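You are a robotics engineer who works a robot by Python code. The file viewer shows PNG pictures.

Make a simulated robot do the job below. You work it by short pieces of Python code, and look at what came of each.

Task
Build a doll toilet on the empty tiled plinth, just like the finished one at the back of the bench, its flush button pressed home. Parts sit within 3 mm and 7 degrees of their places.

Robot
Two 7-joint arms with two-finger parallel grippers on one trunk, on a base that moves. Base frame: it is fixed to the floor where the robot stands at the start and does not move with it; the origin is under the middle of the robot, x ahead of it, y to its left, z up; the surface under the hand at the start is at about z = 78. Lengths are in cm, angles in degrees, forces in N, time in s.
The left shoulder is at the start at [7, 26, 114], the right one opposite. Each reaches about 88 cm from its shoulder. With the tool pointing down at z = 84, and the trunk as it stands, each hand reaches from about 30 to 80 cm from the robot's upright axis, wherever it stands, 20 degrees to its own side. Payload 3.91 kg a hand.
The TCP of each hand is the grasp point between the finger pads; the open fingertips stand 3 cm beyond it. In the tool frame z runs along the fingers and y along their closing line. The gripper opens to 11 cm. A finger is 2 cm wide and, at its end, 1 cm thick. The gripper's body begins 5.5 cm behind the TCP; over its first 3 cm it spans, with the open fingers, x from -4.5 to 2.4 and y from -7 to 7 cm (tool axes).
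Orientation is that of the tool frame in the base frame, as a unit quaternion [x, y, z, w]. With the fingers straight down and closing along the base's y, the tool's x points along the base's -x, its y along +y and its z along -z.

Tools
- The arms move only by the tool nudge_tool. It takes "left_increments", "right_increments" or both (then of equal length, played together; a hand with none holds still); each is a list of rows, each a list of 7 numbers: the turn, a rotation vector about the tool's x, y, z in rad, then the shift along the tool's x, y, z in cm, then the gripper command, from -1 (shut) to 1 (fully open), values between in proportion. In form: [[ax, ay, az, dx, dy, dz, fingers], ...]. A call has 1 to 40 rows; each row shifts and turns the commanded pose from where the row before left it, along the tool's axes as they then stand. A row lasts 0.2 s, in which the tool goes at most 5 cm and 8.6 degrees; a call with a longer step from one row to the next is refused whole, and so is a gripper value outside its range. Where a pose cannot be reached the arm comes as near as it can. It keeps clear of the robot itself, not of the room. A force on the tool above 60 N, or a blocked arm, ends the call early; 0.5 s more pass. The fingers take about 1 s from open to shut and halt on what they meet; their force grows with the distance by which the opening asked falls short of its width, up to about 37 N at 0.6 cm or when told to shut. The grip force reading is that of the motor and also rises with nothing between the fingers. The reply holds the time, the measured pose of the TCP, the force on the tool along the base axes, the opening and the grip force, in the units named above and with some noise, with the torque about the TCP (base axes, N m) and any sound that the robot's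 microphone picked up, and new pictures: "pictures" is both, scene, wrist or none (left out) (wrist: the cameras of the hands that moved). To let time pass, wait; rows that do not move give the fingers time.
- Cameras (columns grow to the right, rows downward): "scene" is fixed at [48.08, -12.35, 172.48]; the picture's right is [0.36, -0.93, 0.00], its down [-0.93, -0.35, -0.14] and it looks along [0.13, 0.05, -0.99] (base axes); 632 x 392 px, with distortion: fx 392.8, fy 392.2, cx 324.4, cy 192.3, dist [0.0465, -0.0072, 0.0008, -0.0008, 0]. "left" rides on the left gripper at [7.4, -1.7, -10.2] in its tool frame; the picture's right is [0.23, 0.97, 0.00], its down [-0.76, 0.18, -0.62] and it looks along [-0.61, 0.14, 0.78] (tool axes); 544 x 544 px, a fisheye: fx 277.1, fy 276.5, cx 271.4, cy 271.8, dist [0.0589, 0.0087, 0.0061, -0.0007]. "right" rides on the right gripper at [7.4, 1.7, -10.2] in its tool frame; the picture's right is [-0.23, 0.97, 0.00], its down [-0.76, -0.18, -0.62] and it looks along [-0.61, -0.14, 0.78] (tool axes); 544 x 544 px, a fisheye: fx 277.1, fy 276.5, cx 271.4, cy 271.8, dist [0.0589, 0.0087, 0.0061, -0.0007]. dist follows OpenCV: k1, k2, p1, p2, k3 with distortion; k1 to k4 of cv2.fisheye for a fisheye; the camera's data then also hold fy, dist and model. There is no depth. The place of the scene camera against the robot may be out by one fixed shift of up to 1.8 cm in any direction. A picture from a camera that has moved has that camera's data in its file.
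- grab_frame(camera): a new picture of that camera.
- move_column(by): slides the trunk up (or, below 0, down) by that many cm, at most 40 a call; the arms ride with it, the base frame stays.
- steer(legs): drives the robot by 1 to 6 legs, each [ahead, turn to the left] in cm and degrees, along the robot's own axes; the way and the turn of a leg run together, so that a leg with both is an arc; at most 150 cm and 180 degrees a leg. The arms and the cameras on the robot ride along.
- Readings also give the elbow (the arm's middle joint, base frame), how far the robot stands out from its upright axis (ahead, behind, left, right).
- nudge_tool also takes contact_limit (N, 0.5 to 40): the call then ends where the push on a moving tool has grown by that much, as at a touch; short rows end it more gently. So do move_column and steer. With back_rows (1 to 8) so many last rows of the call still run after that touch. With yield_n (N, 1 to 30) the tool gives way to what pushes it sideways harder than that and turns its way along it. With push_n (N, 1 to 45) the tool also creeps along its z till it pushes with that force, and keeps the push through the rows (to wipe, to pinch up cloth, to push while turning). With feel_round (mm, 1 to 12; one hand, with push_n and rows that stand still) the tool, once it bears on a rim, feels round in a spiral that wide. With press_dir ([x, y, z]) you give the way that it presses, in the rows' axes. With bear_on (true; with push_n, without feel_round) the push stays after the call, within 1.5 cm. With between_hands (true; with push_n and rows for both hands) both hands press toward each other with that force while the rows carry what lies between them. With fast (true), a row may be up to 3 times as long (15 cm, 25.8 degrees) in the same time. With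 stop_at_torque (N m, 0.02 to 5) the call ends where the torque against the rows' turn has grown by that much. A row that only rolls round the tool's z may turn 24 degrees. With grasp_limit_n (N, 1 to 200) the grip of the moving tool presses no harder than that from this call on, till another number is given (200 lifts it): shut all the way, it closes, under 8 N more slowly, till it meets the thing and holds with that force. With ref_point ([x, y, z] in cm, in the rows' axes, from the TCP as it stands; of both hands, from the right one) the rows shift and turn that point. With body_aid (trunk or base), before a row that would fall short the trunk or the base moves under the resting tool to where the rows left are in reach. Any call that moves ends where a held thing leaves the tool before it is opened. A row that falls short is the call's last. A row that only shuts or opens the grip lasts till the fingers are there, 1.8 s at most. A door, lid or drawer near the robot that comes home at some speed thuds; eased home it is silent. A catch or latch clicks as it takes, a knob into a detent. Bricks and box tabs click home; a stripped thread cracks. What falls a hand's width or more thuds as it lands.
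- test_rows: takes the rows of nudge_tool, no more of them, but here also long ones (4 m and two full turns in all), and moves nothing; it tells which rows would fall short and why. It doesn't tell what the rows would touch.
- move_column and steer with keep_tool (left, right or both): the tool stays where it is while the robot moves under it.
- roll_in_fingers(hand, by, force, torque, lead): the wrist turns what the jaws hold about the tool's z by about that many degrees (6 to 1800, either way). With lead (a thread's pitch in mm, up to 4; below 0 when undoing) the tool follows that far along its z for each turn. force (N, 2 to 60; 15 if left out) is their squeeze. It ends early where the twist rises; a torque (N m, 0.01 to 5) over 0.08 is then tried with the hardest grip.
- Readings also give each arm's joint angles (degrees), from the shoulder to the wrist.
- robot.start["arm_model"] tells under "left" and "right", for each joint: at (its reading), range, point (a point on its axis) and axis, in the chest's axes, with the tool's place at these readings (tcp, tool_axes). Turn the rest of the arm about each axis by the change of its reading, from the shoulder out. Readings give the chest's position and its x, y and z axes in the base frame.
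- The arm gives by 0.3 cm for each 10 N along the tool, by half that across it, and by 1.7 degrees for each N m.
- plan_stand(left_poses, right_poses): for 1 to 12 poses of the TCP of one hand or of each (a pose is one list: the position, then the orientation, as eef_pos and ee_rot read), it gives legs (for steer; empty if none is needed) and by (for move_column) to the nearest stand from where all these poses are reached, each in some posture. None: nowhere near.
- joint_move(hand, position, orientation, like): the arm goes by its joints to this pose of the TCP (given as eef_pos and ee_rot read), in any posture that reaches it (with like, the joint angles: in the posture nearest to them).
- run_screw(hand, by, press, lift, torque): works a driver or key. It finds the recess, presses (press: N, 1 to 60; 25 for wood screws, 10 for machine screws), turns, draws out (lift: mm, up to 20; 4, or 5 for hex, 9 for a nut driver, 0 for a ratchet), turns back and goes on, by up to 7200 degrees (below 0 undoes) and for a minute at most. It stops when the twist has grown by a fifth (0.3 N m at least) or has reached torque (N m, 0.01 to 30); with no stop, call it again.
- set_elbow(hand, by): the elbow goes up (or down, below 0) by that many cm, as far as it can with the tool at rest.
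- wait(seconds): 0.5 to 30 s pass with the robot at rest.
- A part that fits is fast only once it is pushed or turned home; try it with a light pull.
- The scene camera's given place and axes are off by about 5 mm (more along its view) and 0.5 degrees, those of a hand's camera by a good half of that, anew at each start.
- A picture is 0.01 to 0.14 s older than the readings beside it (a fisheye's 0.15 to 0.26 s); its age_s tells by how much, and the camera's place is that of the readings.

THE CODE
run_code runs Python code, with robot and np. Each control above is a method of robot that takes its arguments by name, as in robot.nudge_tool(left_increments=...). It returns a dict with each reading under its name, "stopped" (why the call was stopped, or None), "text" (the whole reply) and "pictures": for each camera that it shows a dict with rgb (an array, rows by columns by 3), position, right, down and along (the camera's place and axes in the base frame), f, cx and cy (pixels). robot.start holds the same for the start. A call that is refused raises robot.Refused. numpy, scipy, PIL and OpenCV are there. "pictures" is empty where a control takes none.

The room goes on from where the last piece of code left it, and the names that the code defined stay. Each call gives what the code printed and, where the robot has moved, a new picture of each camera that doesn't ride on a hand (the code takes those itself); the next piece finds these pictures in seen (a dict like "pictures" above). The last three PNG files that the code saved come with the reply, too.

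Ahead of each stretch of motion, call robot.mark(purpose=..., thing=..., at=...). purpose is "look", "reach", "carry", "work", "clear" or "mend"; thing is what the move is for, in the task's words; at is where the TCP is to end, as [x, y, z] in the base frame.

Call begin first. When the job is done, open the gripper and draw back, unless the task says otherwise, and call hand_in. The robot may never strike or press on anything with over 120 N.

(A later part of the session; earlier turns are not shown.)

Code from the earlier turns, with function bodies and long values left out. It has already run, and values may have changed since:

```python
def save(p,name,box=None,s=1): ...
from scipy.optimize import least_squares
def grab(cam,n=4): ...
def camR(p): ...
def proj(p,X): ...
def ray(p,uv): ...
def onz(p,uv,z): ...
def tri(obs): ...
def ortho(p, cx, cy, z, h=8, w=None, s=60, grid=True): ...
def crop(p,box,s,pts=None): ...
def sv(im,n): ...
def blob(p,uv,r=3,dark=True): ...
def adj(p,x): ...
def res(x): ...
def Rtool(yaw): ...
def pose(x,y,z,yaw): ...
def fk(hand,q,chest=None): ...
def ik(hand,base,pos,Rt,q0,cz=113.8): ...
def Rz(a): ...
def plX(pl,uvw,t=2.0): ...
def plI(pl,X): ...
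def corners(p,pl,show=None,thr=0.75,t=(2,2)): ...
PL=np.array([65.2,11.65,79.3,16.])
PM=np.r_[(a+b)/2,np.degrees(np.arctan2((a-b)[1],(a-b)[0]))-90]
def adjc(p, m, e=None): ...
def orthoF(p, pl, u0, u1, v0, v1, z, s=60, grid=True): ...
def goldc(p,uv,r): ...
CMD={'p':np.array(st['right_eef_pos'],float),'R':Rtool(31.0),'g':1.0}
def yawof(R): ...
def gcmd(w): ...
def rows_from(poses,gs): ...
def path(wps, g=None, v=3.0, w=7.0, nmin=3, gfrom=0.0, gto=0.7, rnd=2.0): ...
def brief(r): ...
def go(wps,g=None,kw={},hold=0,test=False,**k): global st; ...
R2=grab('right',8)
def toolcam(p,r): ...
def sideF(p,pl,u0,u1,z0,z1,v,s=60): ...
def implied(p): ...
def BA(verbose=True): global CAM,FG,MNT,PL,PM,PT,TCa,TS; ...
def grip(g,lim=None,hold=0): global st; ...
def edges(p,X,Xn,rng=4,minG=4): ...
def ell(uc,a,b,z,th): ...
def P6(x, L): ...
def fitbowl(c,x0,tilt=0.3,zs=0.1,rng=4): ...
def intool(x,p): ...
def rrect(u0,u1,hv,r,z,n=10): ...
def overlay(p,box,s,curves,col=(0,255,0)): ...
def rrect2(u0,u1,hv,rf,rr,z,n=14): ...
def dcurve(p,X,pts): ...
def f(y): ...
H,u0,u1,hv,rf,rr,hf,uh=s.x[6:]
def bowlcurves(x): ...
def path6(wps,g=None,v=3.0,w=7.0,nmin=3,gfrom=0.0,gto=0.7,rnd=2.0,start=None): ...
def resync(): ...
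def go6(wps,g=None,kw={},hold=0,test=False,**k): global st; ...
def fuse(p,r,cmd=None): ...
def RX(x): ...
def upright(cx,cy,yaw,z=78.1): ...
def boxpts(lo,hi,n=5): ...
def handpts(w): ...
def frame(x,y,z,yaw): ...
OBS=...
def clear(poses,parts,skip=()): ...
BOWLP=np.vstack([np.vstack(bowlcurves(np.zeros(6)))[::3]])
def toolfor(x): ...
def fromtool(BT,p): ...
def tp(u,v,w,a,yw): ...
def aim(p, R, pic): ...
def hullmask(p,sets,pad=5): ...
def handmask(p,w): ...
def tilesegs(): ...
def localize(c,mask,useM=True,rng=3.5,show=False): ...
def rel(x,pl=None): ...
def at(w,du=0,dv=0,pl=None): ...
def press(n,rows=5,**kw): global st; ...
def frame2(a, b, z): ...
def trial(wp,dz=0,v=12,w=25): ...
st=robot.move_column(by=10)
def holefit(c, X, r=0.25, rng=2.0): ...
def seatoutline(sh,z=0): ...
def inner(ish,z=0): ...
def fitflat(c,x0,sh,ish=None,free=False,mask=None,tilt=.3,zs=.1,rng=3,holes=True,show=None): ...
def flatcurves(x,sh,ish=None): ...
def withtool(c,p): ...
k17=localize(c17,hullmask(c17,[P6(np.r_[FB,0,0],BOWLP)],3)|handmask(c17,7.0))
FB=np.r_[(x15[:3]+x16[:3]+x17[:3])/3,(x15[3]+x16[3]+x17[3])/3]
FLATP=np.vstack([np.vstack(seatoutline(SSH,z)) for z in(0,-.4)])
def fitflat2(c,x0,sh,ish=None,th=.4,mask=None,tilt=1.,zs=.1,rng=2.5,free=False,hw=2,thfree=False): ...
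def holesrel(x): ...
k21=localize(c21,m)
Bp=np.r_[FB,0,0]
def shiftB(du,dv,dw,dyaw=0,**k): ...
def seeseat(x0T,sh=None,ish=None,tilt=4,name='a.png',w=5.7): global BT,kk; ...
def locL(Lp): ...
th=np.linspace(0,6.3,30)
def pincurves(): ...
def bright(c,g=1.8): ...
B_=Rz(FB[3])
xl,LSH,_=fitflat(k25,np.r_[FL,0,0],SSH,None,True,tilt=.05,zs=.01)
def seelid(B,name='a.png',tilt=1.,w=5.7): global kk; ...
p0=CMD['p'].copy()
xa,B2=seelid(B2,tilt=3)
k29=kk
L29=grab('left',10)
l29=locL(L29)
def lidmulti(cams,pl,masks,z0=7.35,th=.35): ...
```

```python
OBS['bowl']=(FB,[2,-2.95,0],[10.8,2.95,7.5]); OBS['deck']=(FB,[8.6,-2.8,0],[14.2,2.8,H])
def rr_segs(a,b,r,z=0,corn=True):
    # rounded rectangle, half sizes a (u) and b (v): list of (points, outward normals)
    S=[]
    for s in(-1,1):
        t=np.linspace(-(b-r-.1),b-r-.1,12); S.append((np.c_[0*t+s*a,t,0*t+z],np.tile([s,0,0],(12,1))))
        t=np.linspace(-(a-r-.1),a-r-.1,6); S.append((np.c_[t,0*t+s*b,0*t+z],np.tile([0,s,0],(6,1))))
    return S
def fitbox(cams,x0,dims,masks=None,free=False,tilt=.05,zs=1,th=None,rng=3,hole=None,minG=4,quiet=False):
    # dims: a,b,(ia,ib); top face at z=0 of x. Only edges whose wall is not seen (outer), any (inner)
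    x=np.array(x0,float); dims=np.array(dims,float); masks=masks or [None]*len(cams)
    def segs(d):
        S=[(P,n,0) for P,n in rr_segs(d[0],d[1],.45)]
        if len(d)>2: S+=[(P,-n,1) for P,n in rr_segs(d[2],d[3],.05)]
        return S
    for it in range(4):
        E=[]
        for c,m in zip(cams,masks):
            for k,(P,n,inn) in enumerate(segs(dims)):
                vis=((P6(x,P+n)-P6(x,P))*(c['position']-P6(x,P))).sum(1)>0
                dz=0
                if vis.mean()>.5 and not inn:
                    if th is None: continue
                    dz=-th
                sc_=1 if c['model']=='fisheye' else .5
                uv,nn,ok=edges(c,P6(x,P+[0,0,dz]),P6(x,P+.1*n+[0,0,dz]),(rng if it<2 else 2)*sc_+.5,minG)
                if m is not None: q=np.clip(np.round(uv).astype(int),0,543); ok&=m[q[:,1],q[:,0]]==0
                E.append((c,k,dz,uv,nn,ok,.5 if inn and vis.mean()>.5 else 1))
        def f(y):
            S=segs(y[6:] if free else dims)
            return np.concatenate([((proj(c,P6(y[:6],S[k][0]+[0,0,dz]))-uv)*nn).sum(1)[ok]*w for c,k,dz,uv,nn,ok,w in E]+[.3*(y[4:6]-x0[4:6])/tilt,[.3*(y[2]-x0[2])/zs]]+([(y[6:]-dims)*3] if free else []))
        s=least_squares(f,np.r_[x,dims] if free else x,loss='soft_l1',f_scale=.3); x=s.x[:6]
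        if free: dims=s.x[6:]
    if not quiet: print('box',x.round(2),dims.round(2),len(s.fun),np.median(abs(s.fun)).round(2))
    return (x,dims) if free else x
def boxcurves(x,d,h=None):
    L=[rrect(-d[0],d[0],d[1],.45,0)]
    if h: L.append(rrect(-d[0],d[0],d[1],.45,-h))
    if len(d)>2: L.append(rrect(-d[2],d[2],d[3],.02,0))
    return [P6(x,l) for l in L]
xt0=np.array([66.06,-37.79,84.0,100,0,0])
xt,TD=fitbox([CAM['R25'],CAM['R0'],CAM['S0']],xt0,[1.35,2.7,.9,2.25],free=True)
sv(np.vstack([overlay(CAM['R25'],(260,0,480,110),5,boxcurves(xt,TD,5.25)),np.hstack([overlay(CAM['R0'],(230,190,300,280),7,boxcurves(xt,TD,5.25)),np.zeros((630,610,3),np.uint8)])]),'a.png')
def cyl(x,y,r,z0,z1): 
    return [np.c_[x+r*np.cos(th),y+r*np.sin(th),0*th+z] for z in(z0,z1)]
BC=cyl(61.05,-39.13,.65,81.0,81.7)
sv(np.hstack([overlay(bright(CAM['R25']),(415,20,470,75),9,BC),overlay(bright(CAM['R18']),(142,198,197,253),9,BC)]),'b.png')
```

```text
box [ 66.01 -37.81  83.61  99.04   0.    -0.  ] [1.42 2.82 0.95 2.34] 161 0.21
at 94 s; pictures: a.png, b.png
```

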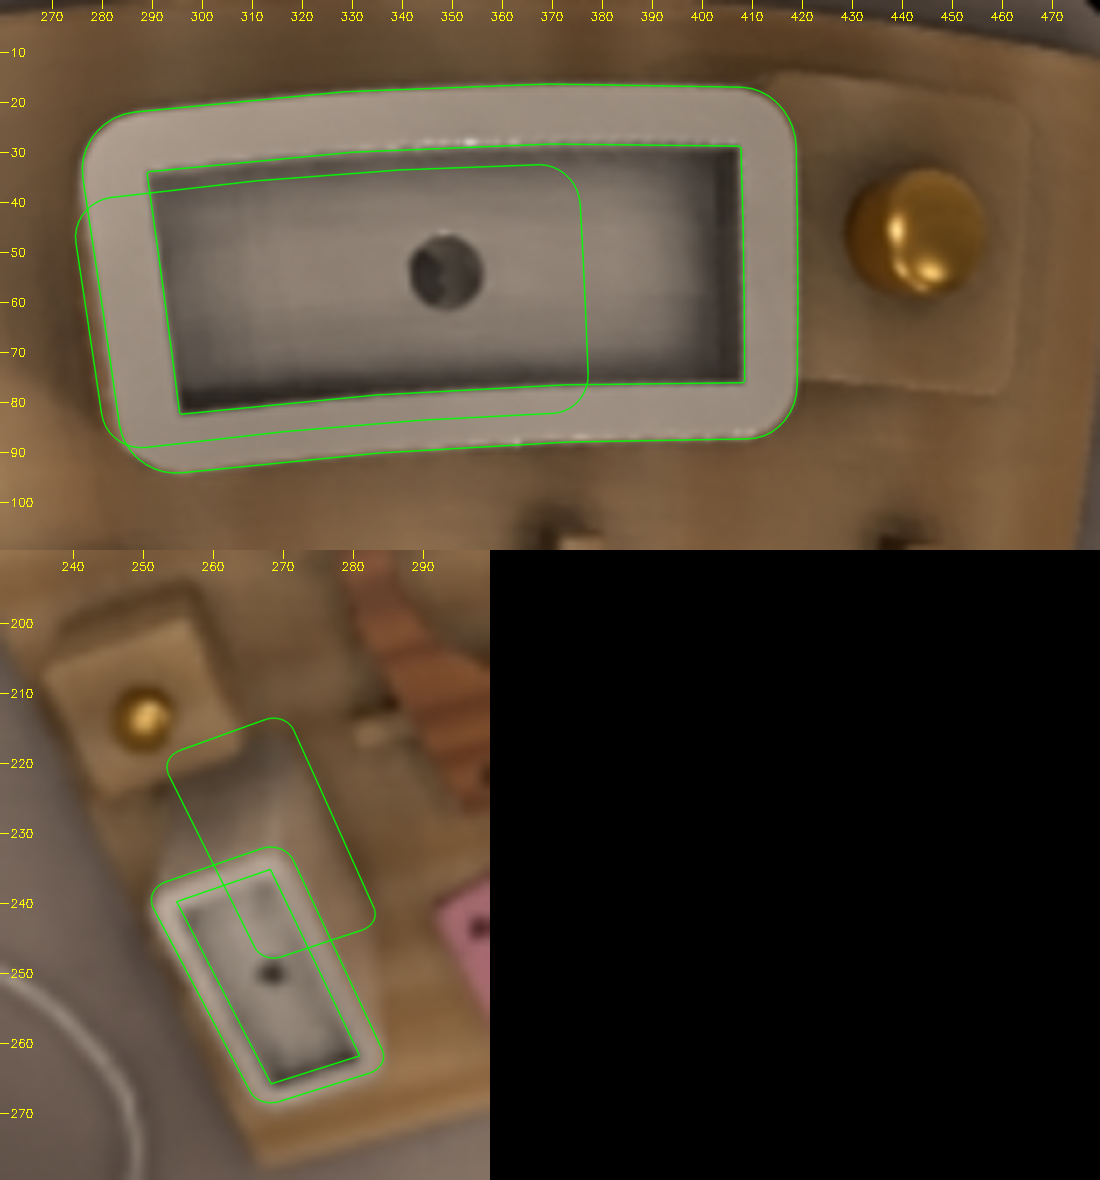

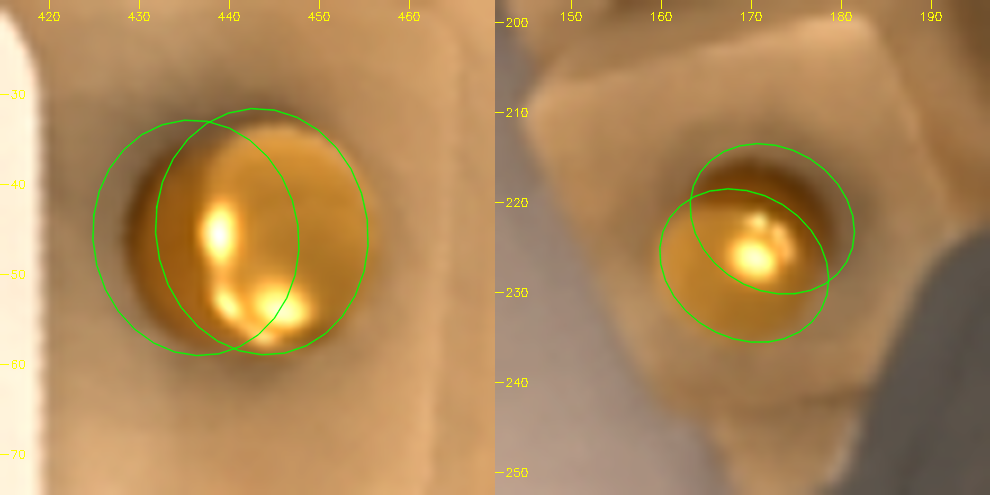

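```python
xt,TD=fitbox([CAM['R25']],np.array([66.06,-37.79,83.9,99,0,0]),[1.38,2.75,.93,2.28],free=True,zs=.005)
G=P6(xt,[[0,0,2.96-1.45]])[0]
OBS['tank']=(frame(xt[0],xt[1],78.7,xt[3]),[-1.38,-2.75,0],[1.38,2.75,5.2]); OBS['block']=(frame(61.05,-39.13,78.6,7),[-1.5,-1.5,0],[1.5,1.5,2.55]); OBS['btn']=(frame(61.05,-39.13,78.6,7),[-.6,-.6,0],[.6,.6,3.2])
robot.mark(purpose='reach',thing='cistern',at=list(G))
Rt_=Rtool(xt[3])
wp=[(CMD['p']+[0,0,3.0],CMD['R']),(np.r_[G[:2]+[.5,5],90.5],Rtool(xt[3]+6)),(np.r_[G[:2],88.2],Rt_)]
K=dict(v=3.6,w=7.5,rnd=1.5,g=gcmd(6.8))
rows,poses,_=path6(wp,**K); clear(poses+[(G,Rt_)],handpts(6.6)); t=robot.test_rows(right_increments=rows)['text']; print(len(rows),t)
if t.startswith('every'):
    go6(wp,hold=1,**K)
    R30=fuse(grab('right',8),st); c30=adjc(R30,MNT['R']); 
    x30=fitbox([c30],xt,TD,[handmask(c30,6.8)],zs=1,rng=5)
    sv(overlay(c30,(150,100,400,320),4,boxcurves(x30,TD,5.2)),'a.png')
```

```text
box [ 66.09 -37.78  83.9   99.06  -0.     0.  ] [1.38 2.76 0.93 2.27] 73 0.06
{('fing', 'bowl'): (0.42, 0), ('fing', 'tank'): (0.55, 19), ('fing', 'btn'): (0.67, 19), ('fing', 'block'): (1.26, 19)}
19 every row is in reach
t 98.1 pos [66.06, -37.74, 88.22] yaw 99.0 z-axis [-0.001 -0.004] F [-0.1, -0.6, -0.7] M [0.02, 0.02, 0.0] w 6.81 ff 0.0 q [93.6, 93.5, -113.9, 99.3, -70.2, -3.6, 27.2] stopped None
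  >> right joints allow a turn about the tool's z of: [140.0, -200.0]
  meas-cmd [-0.03  0.04  0.02] [-0.25  0.06 -0.05]
box [ 66.09 -37.94  83.93  99.32  -0.     0.  ] [1.38 2.76 0.93 2.27] 63 0.07
at 98 s; pictures: scene, a.png
```

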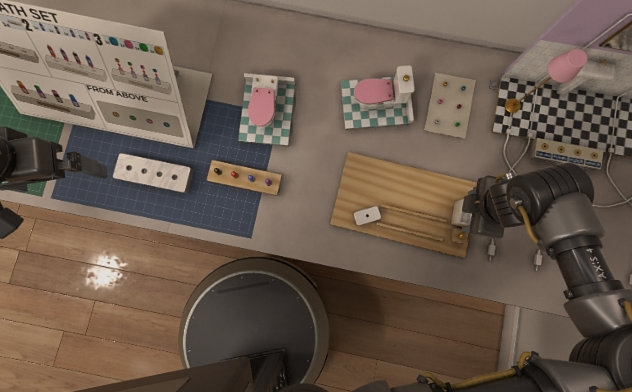

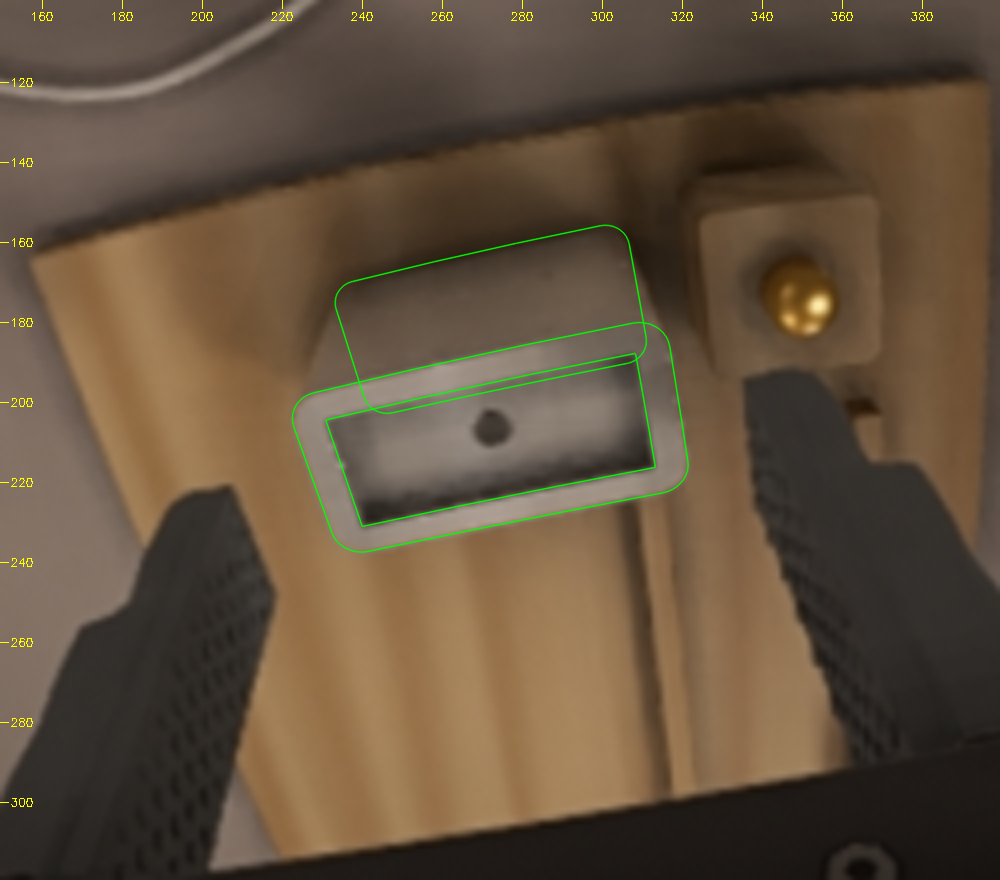

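```python
G=P6(x30,[[0,0,2.96-1.5]])[0]
go6([aim(G,Rtool(x30[3]),c30)],g=gcmd(6.4),v=1.2,gto=1)
grip(-1,25,hold=1)
R31=fuse(grab('right',8),st,1); c31=adjc(R31,MNT['R'])
x31=fitbox([c31],x30,TD,[handmask(c31,5.5)],zs=1,rng=5,tilt=.3)
BT=intool(x31,c31); print('tank in tool',BT[0].round(2),BT[1].as_matrix().round(3))
sv(overlay(bright(c31,1.3),(150,100,400,320),4,boxcurves(x31,TD,5.2)),'a.png')
TANKP=np.vstack(boxcurves(np.zeros(6),TD[:2],5.2)); held=BT[1].apply(TANKP)+BT[0]
UT=12.68
pT,RT=toolfor(at(H+5.2+1.4,du=UT,pl=FB)); print(pT,yawof(RT))
wp=[(CMD['p']+[0,0,4.0],CMD['R']),(np.array([69,-18,93.5]),Rtool(70)),(np.array([74.5,4,96]),Rtool(28)),(pT+[0,-1,1.4],RT),(pT,RT)]
K=dict(v=2.6,w=6.5,rnd=2)
rows,poses,_=path6(wp,**K); clear(poses,handpts(5.5)|{'tank':held},skip=('tank',)); t=robot.test_rows(right_increments=rows)['text']; print(len(rows),t)
```

```text
t 99.9 pos [66.0, -37.87, 85.34] yaw 99.1 z-axis [0.002 0.006] F [-0.1, 0.0, 0.0] M [0.0, -0.01, -0.02] w 6.43 ff 0.0 q [89.8, 91.8, -117.1, 97.1, -62.5, -3.1, 26.5] stopped None
  >> right joints allow a turn about the tool's z of: [140.0, -190.0]
  meas-cmd [-0.12  0.03 -0.03] [ 0.04 -0.07 -0.27]
t 101.1 pos [66.02, -37.89, 85.4] yaw 99.1 z-axis [0.004 0.007] F [-0.5, -0.2, 0.2] M [0.01, -0.02, 0.01] w 5.53 ff 22.2 q [89.8, 91.9, -117.0, 97.1, -62.5, -3.1, 26.3] stopped None
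  >> right joints allow a turn about the tool's z of: [140.0, -190.0]
box [ 66.02 -37.91  83.93  99.32  -0.15   0.1 ] [1.38 2.76 0.93 2.27] 45 0.12
tank in tool [-0.02  0.02  1.46] [[-1.     0.003 -0.004]
 [ 0.003  1.    -0.006]
 [ 0.004 -0.006 -1.   ]]
[77.65382051 14.54573142 94.0325713 ] 14.850505295869485
{('tank', 'pins'): (0.37, 25), ('tank', 'tray'): (0.51, 0), ('tank', 'bowl'): (0.67, 25), ('tank', 'block'): (0.84, 1), ('tank', 'bench'): (1.11, 0), ('fing', 'btn'): (1.37, 0), ('tank', 'deck'): (1.4, 25)}
26 every row is in reach
at 101 s; pictures: scene, a.png
```

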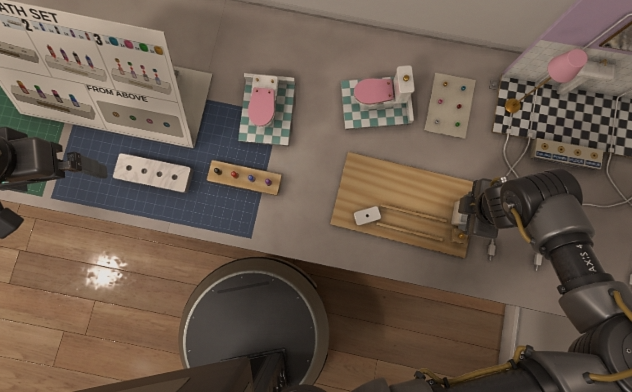

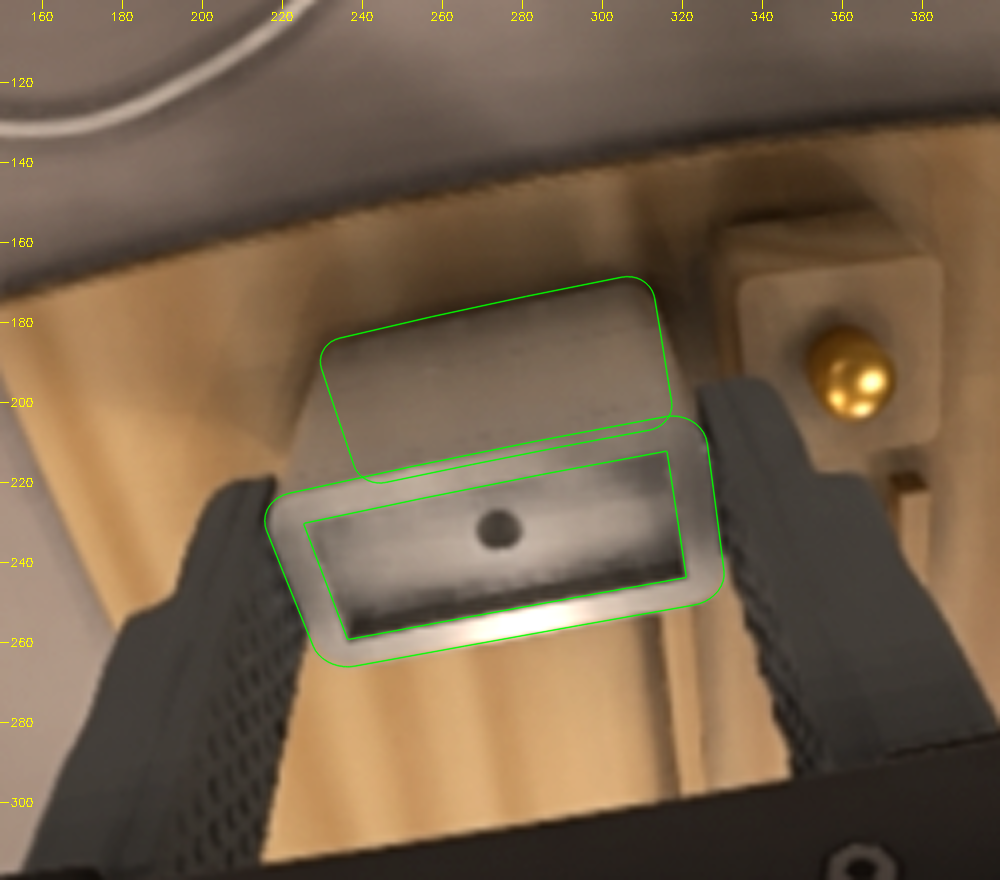

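```python
robot.mark(purpose='carry',thing='cistern',at=list(pT-[0,0,1.4]))
go6(wp,hold=2,**K)
def seetank(B,name='a.png',w=5.5):
    global kk
    Rr=fuse(grab('right',8),st); c=adjc(Rr,MNT['R']); hm=handmask(c,w)
    xp=fromtool(B,c); m=hullmask(c,[P6(Bp,BOWLP),P6(at(7.5),FLATP),P6(xp,TANKP)],4)|hullmask(c,[plX(PL,boxpts([15.2,-6,0],[16,6,2.3]))],2)|hm
    kk=localize(c,m); xp=fromtool(B,kk)
    x=fitbox([kk],xp,TD,[hm],zs=.1,tilt=.5,th=5.2,rng=3)
    print('tank bottom holes',plI(FB,P6(x,[[0,1.7,-5.2],[0,-1.7,-5.2]])).round(3).tolist(),'top',plI(FB,x[:3]).round(3),'yaw',round(x[3]-FB[3],2))
    sv(overlay(kk,(190,70,360,285),5,boxcurves(x,TD,5.2)+pincurves()+flatcurves(at(7.45,pl=FB),LSH)[:4]),name); return x,intool(x,kk)
xa,B2=seetank(BT)
L32=grab('left',8); l32=locL(L32)
sv(np.hstack([crop(l32,(30,190,100,275),9),overlay(l32,(30,190,100,275),9,boxcurves(xa,TD[:2],5.2)+[P6(Bp,[[12.68,v,H],[12.68,v,H+.75]]) for v in(-1.7,1.7)])]),'b.png')
```

```text
t 106.8 pos [77.56, 14.56, 94.01] yaw 14.8 z-axis [0.008 0.001] F [-1.3, 0.4, 0.0] M [0.02, 0.0, 0.01] w 5.53 ff 21.9 q [94.2, 15.2, -115.6, 52.0, -72.6, 17.6, 144.9] stopped None
  >> right joints allow a turn about the tool's z of: [30.0, -330.0]
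  meas-cmd [-0.09  0.01 -0.02] [ 0.34 -0.16 -0.03]
localize [ 0.06 -0.01  0.02  0.16  0.18  0.04] n 191 16 med 0.1
box [77.7  14.58 92.43 15.17 -1.23  0.38] [1.38 2.76 0.93 2.27] 56 0.1
tank bottom holes [[12.815, 1.739, 7.816], [12.824, -1.661, 7.793]] top [1.2708e+01 4.0000e-03 1.3003e+01] yaw 0.15
L 11 [ 0.05  0.    0.03  0.03 -0.07  0.04]
at 107 s; pictures: scene, a.png, b.png
```

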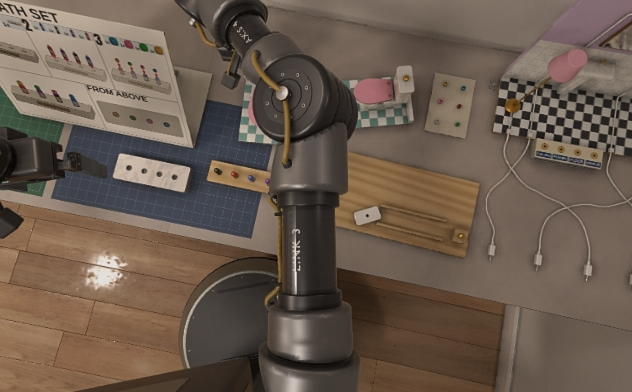

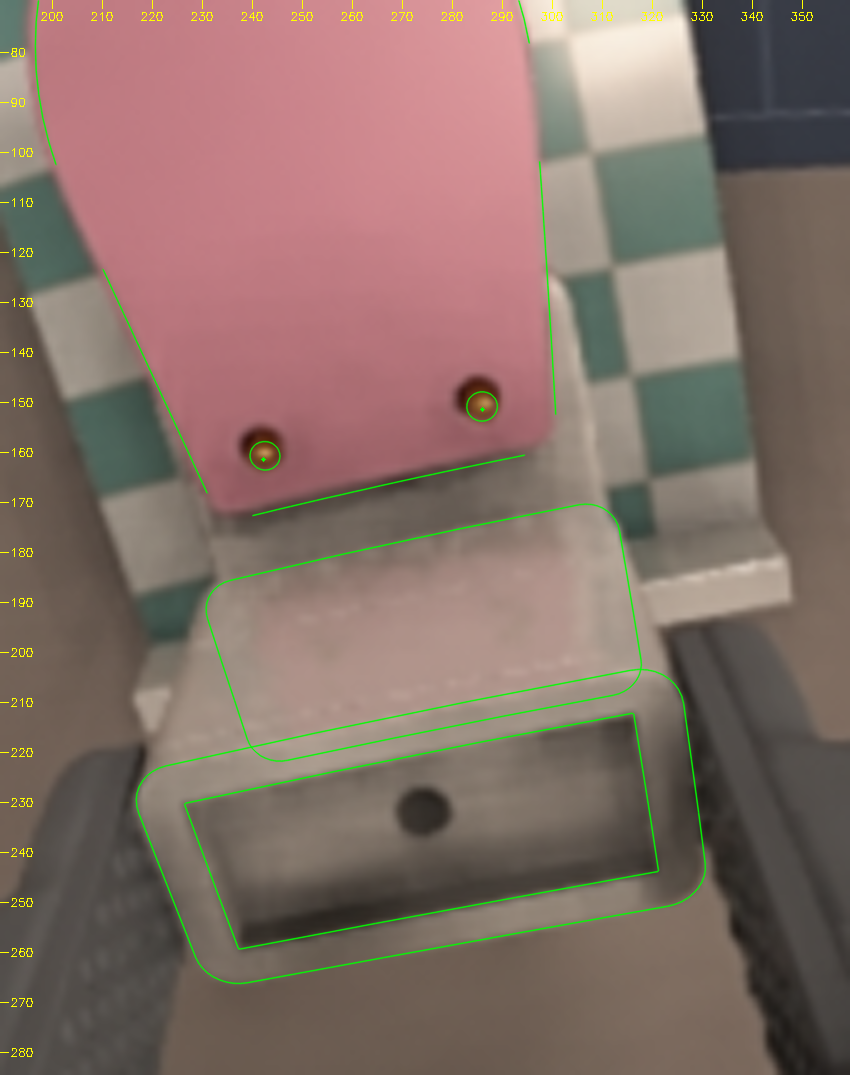

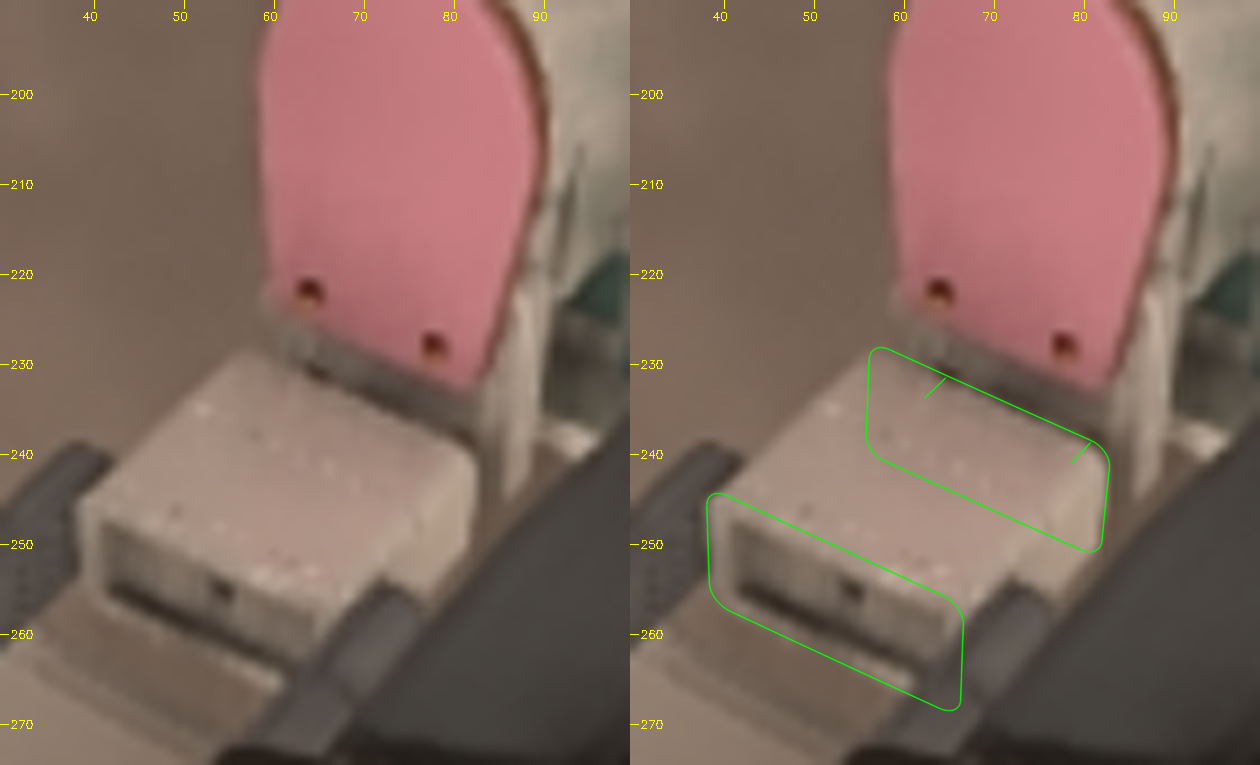

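```python
p0=CMD['p'].copy()
go6([(p0+B_@[-.06,-.04,-.3],CMD['R']),(p0+B_@[-.06,-.04,-1.55],CMD['R'])],v=.2,rnd=.05,kw={'contact_limit':5})
xa,B2=seetank(BT)
```

```text
t 109.7 pos [77.49, 14.51, 92.56] yaw 14.8 z-axis [ 0.008 -0.001] F [-0.1, -0.2, 0.6] M [-0.07, 0.03, 0.01] w 5.53 ff 22.0 q [92.8, 15.0, -115.6, 51.3, -71.7, 16.9, 144.7] stopped stopped in row 11 (right hand): the force on the tool changed by as much as was asked; the commanded pose now lies on the row's line, as far along as the tool got
  >> right joints allow a turn about the tool's z of: [30.0, -330.0]
  >> stopped in row 11 (right hand): the force on the tool changed by as much as was asked; the commanded pose now lies on the row's line, as far along as the tool got
  meas-cmd [-0.12  0.02  0.08] [ 0.23 -0.17 -0.03]
localize [ 0.02 -0.03  0.09  0.13  0.25  0.08] n 179 17 med 0.12
box [77.4  14.42 91.49 15.17  2.06  0.35] [1.38 2.76 0.93 2.27] 52 0.1
tank bottom holes [[12.19, 1.667, 6.883], [12.198, -1.733, 6.862]] top [12.381 -0.065 12.069] yaw 0.14
at 110 s; pictures: scene, a.png
```

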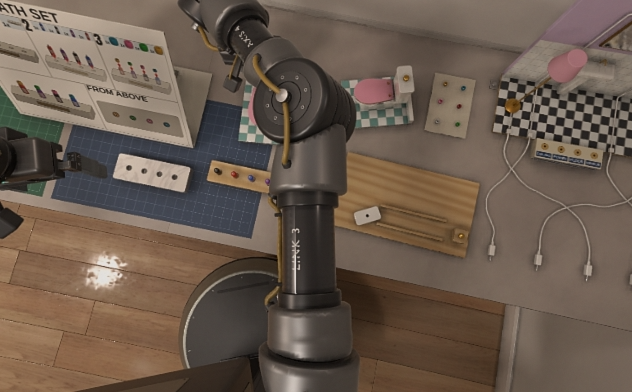

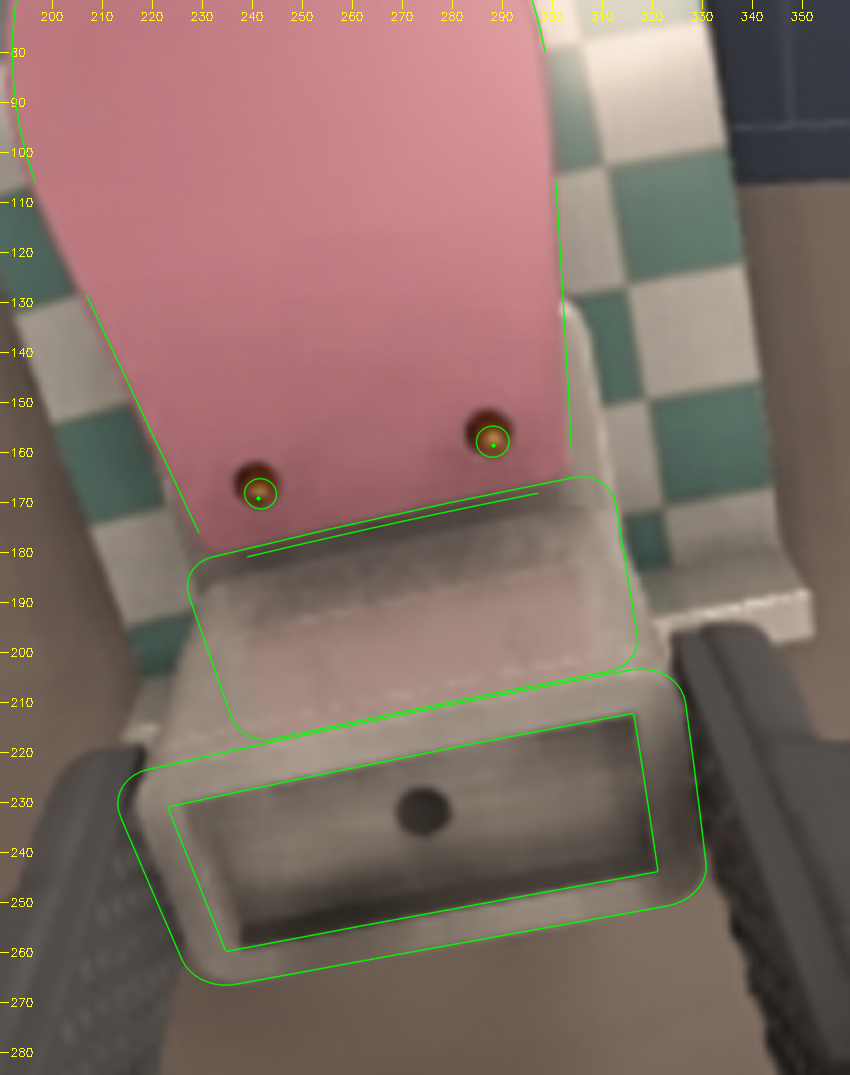

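```python
print('tank top from hand',plI(PL,fromtool(BT,kk)[:3]).round(2))
robot.mark(purpose='clear',thing='cistern',at=list(CMD['p']+[0,0,3]))
go6([(CMD['p']+[0,0,.1],CMD['R'])],g=gcmd(7.0),nmin=3,gto=.7,hold=3)
R33=fuse(grab('right',8),st); c33=adjc(R33,MNT['R']); hm=handmask(c33,7.0); xe=at(11.8,du=12.68)
k33=localize(c33,hullmask(c33,[P6(Bp,BOWLP),P6(at(7.5),FLATP),P6(xe,TANKP)],4)|hullmask(c33,[plX(PL,boxpts([15.2,-6,0],[16,6,2.3]))],2)|hm)
l33=locL(grab('left',8))
XT=fitbox([k33,l33],xe,TD,[hm,None],zs=.3,tilt=.2,rng=3); print('tank',plI(PL,XT[:3]).round(3),XT[3]-PL[3])
sv(np.hstack([overlay(k33,(195,150,355,285),5,boxcurves(XT,TD)),overlay(l33,(35,205,100,280),9,boxcurves(XT,TD,5.2))]),'a.png')
xq,QD=fitbox([CAM[n] for n in('R0','R2','R3','R18','L0','S0')],np.array([57.89,-18.0,79.82,35,0,0]),[1.5,2.85],free=True,rng=4)
sv(np.hstack([overlay(bright(CAM['R3'],1.2),(335,110,435,220),6,boxcurves(xq,QD,.55)),overlay(bright(CAM['R18'],1.3),(420,105,520,215),6,boxcurves(xq,QD,.55))]),'b.png')
```

```text
tank top from hand [12.59 -0.11 11.83]
t 111.4 pos [77.52, 14.42, 92.68] yaw 14.7 z-axis [ 0.006 -0.003] F [0.6, 0.2, 0.4] M [-0.04, 0.01, -0.01] w 7.05 ff 0.0 q [92.8, 14.7, -115.8, 50.5, -72.0, 17.5, 144.2] stopped None
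  >> right joints allow a turn about the tool's z of: [30.0, -330.0]
  meas-cmd [-0.06 -0.03 -0.02] [-0.11  0.12 -0.1 ]
localize [0.05 0.03 0.08 0.12 0.23 0.06] n 183 17 med 0.11
L 12 [ 0.01  0.    0.05  0.04 -0.09  0.04]
box [77.64 14.51 91.07 14.7  -0.63 -0.34] [1.38 2.76 0.93 2.27] 109 0.23
tank [12.667 -0.107 11.697] -0.5548962800014099
box [ 5.792e+01 -1.800e+01  7.978e+01  3.720e+01 -0.000e+00 -1.000e-02] [1.57 2.95] 113 0.14
at 111 s; pictures: scene, a.png, b.png
```

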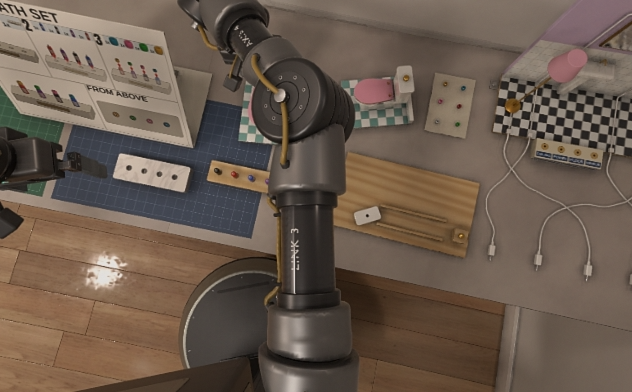

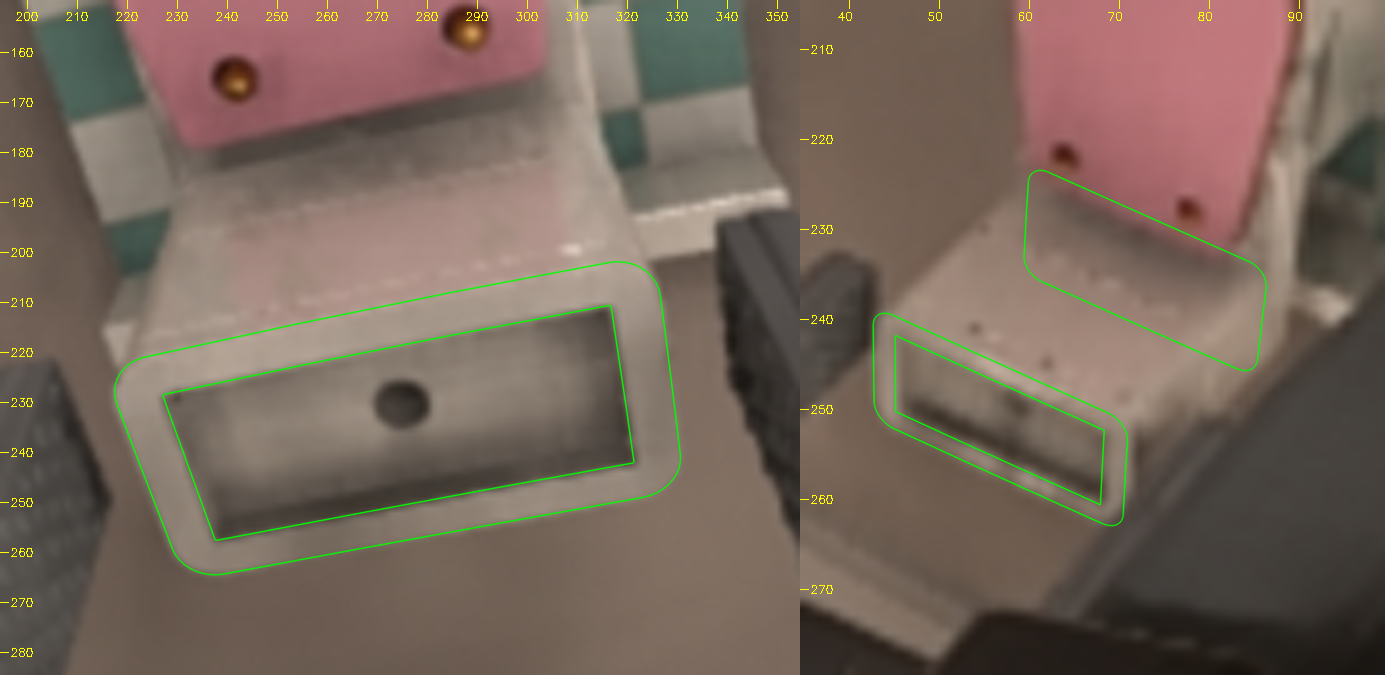

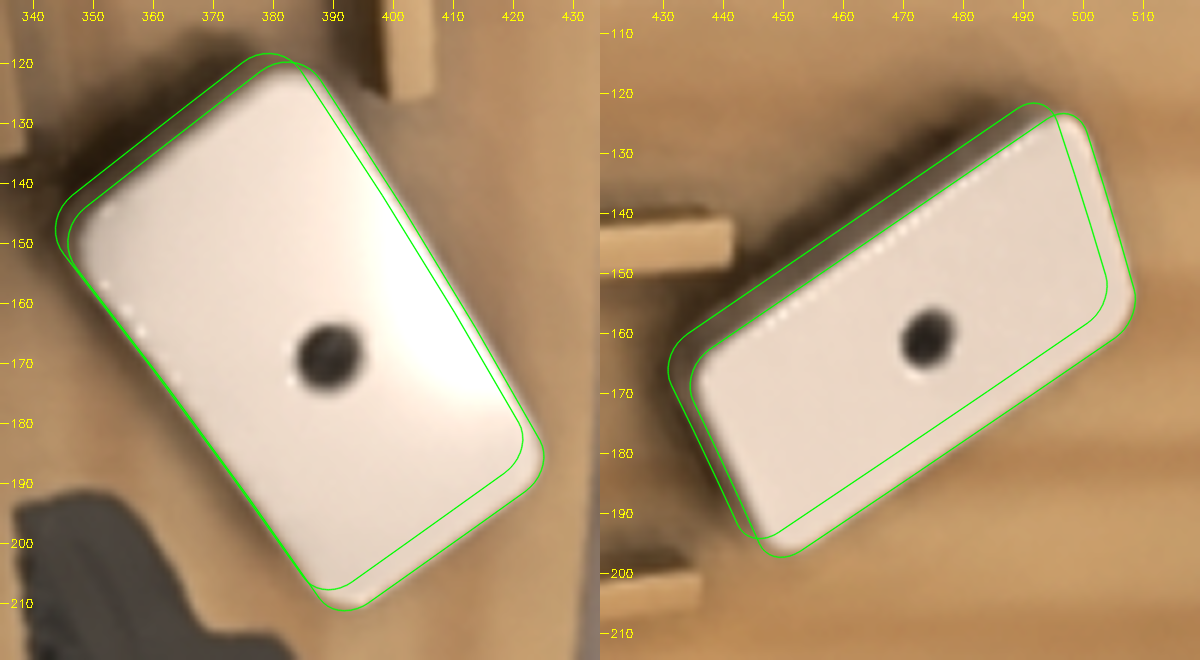

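```python
fq=np.r_[xq[:2],79.5,xq[3]]
sv(np.hstack([orthoF(CAM['R3'],fq,-5,5,-6,5,0,55),orthoF(CAM['R18'],fq,-5,5,-6,5,0,55)]),'a.png')
```

```text
at 111 s; pictures: a.png
```

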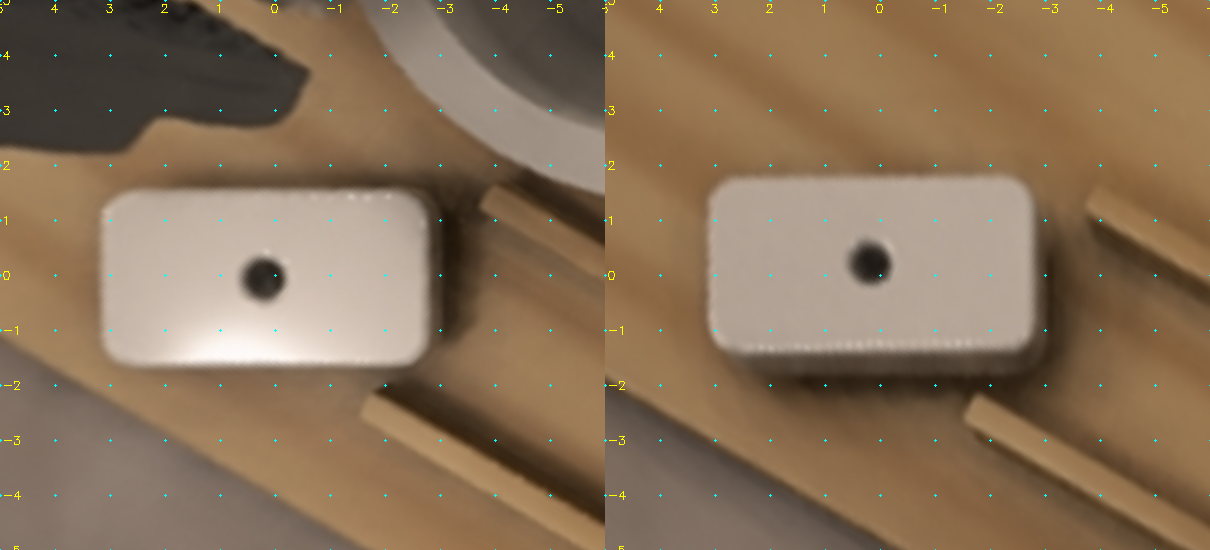

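```python
del OBS['tank']
OBS['tank2']=(np.r_[XT[:2],XT[2]-5.2,XT[3]],[-1.38,-2.76,0],[1.38,2.76,5.2])
G=P6(xq,[[0,0.05,2.96-.8]])[0]; Rq=Rtool(xq[3]+90)
robot.mark(purpose='reach',thing='cistern lid',at=list(G))
wp=[(CMD['p']+[0,0,3.4],CMD['R']),(np.array([70,3,95]),Rtool(55)),(np.r_[G[:2]+[1,2],88],Rtool(xq[3]+86)),(np.r_[G[:2],84.6],Rq)]
K=dict(v=3.4,w=7.5,rnd=1.5,g=gcmd(4.4),gfrom=.3,gto=.8)
rows,poses,_=path6(wp,**K); clear(poses,handpts(7.0)); t=robot.test_rows(right_increments=rows)['text']; print(len(rows),t)
if t.startswith('every'):
    go6(wp,hold=1,**K)
    R34=fuse(grab('right',8),st); c34=adjc(R34,MNT['R']); 
    x34=fitbox([c34],xq,QD,[handmask(c34,4.4)],zs=.2,rng=5,th=.6)
    sv(overlay(c34,(150,100,400,320),4,boxcurves(x34,QD,.6)),'a.png')
```

```text
{('fing', 'tank2'): (0.69, 0)}
20 every row is in reach
t 115.9 pos [57.91, -17.91, 84.84] yaw 127.3 z-axis [-0.004 -0.009] F [0.0, 0.2, -0.1] M [-0.01, -0.02, 0.02] w 4.43 ff 0.0 q [89.4, 69.7, -123.9, 125.0, -61.2, -19.1, 44.2] stopped None
  >> right joints allow a turn about the tool's z of: [120.0, -210.0]
  meas-cmd [0.03 0.05 0.24] [-0.51  0.25  0.08]
box [ 5.778e+01 -1.767e+01  7.953e+01  3.686e+01 -1.000e-02 -4.000e-02] [1.57 2.95] 39 0.46
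at 116 s; pictures: scene, a.png
```

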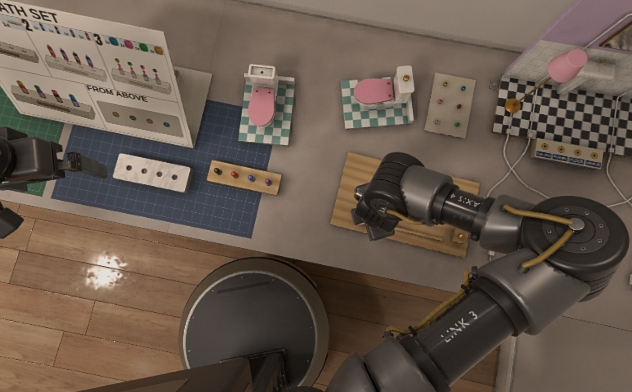

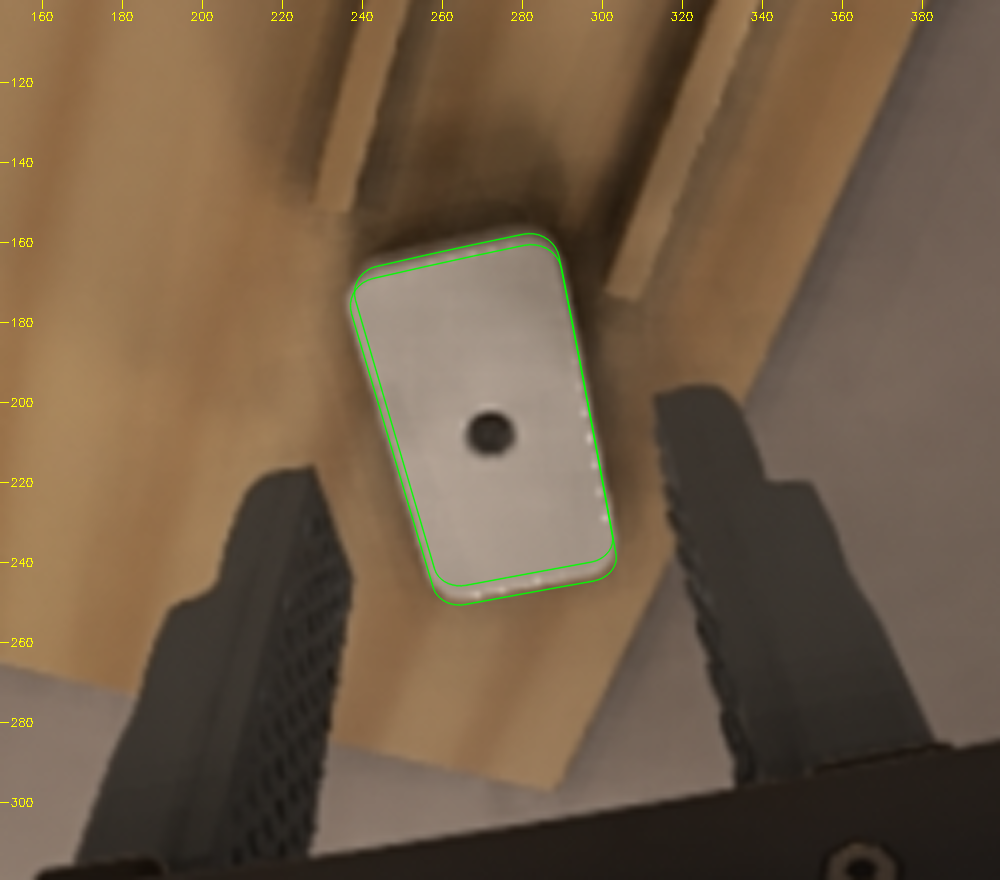

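```python
resync()
hp,r=holefit(c34,onz(c34,(272,207.7),79.8),.36); X=onz(c34,hp,79.8); print(X,r)
x34=fitbox([c34],np.r_[X,37.1,0,0],QD,[handmask(c34,4.4)],zs=.01,rng=3)
G=np.r_[(X[:2]+x34[:2])/2,79.8+2.96-.8]
go6([aim(G,Rtool(x34[3]+90),c34)],g=gcmd(4.0),v=1.2,gto=1)
grip(-1,20,hold=1)
R35=fuse(grab('right',8),st,1); c35=adjc(R35,MNT['R'])
x35=fitbox([c35],x34,QD,[handmask(c35,3.1)],zs=.05,rng=4,tilt=.1)
hp,r=holefit(c35,x35[:3],.36); print('hole',onz(c35,hp,x35[2]).round(2),r)
BT=intool(x35,c35); print('lid in tool',BT[0].round(2),BT[1].as_matrix().round(3))
sv(overlay(c35,(190,150,360,300),6,boxcurves(x35,QD,.6)),'a.png')
QP=np.vstack(boxcurves(np.zeros(6),QD,1.15)); held=BT[1].apply(QP)+BT[0]
ft=np.r_[XT[:2],XT[2]+.04,XT[3]+.2]
pT,RT=toolfor(at(1.15+.7,pl=ft)); print(pT,yawof(RT))
wp=[(CMD['p']+[0,0,4.0],CMD['R']),(np.array([66,-4,94]),Rtool(118)),(pT+[-2,-3,1.4],RT),(pT,RT)]
K=dict(v=2.8,w=6.5,rnd=2)
rows,poses,_=path6(wp,**K); clear(poses,handpts(3.1)|{'q':held},skip=('tlid',)); t=robot.test_rows(right_increments=rows)['text']; print(len(rows),t)
```

```text
[ 57.89249582 -17.86361993  79.8       ] 0.36305406620402464
box [ 57.92 -17.91  79.8   37.    -0.    -0.  ] [1.57 2.95] 33 0.11
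t 117.8 pos [57.84, -17.84, 82.01] yaw 126.8 z-axis [0.001 0.002] F [-0.2, 0.3, 0.3] M [-0.04, -0.02, -0.02] w 4.05 ff 0.0 q [84.3, 68.3, -124.2, 121.7, -55.9, -21.5, 41.6] stopped None
  >> right joints allow a turn about the tool's z of: [130.0, -210.0]
  meas-cmd [-0.07  0.05  0.05] [ 0.1  -0.05 -0.23]
t 118.8 pos [57.84, -17.79, 81.98] yaw 126.8 z-axis [0.001 0.002] F [-0.3, 0.4, 1.1] M [-0.03, -0.02, 0.02] w 3.16 ff 17.6 q [84.2, 68.1, -124.1, 121.6, -55.9, -21.5, 41.7] stopped None
  >> right joints allow a turn about the tool's z of: [130.0, -210.0]
box [ 57.94 -17.92  79.8   37.43   0.    -0.  ] [1.57 2.95] 13 0.02
hole [ 57.91 -17.89  79.8 ] 0.38392586289661956
lid in tool [ 0.08 -0.03  2.21] [[-0.01  -1.     0.   ]
 [-1.     0.01  -0.001]
 [ 0.001 -0.    -1.   ]]
[77.59170373 14.57572086 95.16237299] 104.3085056003895
{('q', 'tray'): (0.46, 0), ('q', 'tank2'): (0.74, 18), ('fing', 'tray'): (0.81, 0), ('q', 'bench'): (1.06, 0), ('fing', 'tank2'): (1.11, 18), ('fing', 'bench'): (1.41, 0)}
19 every row is in reach
at 119 s; pictures: scene, a.png
```

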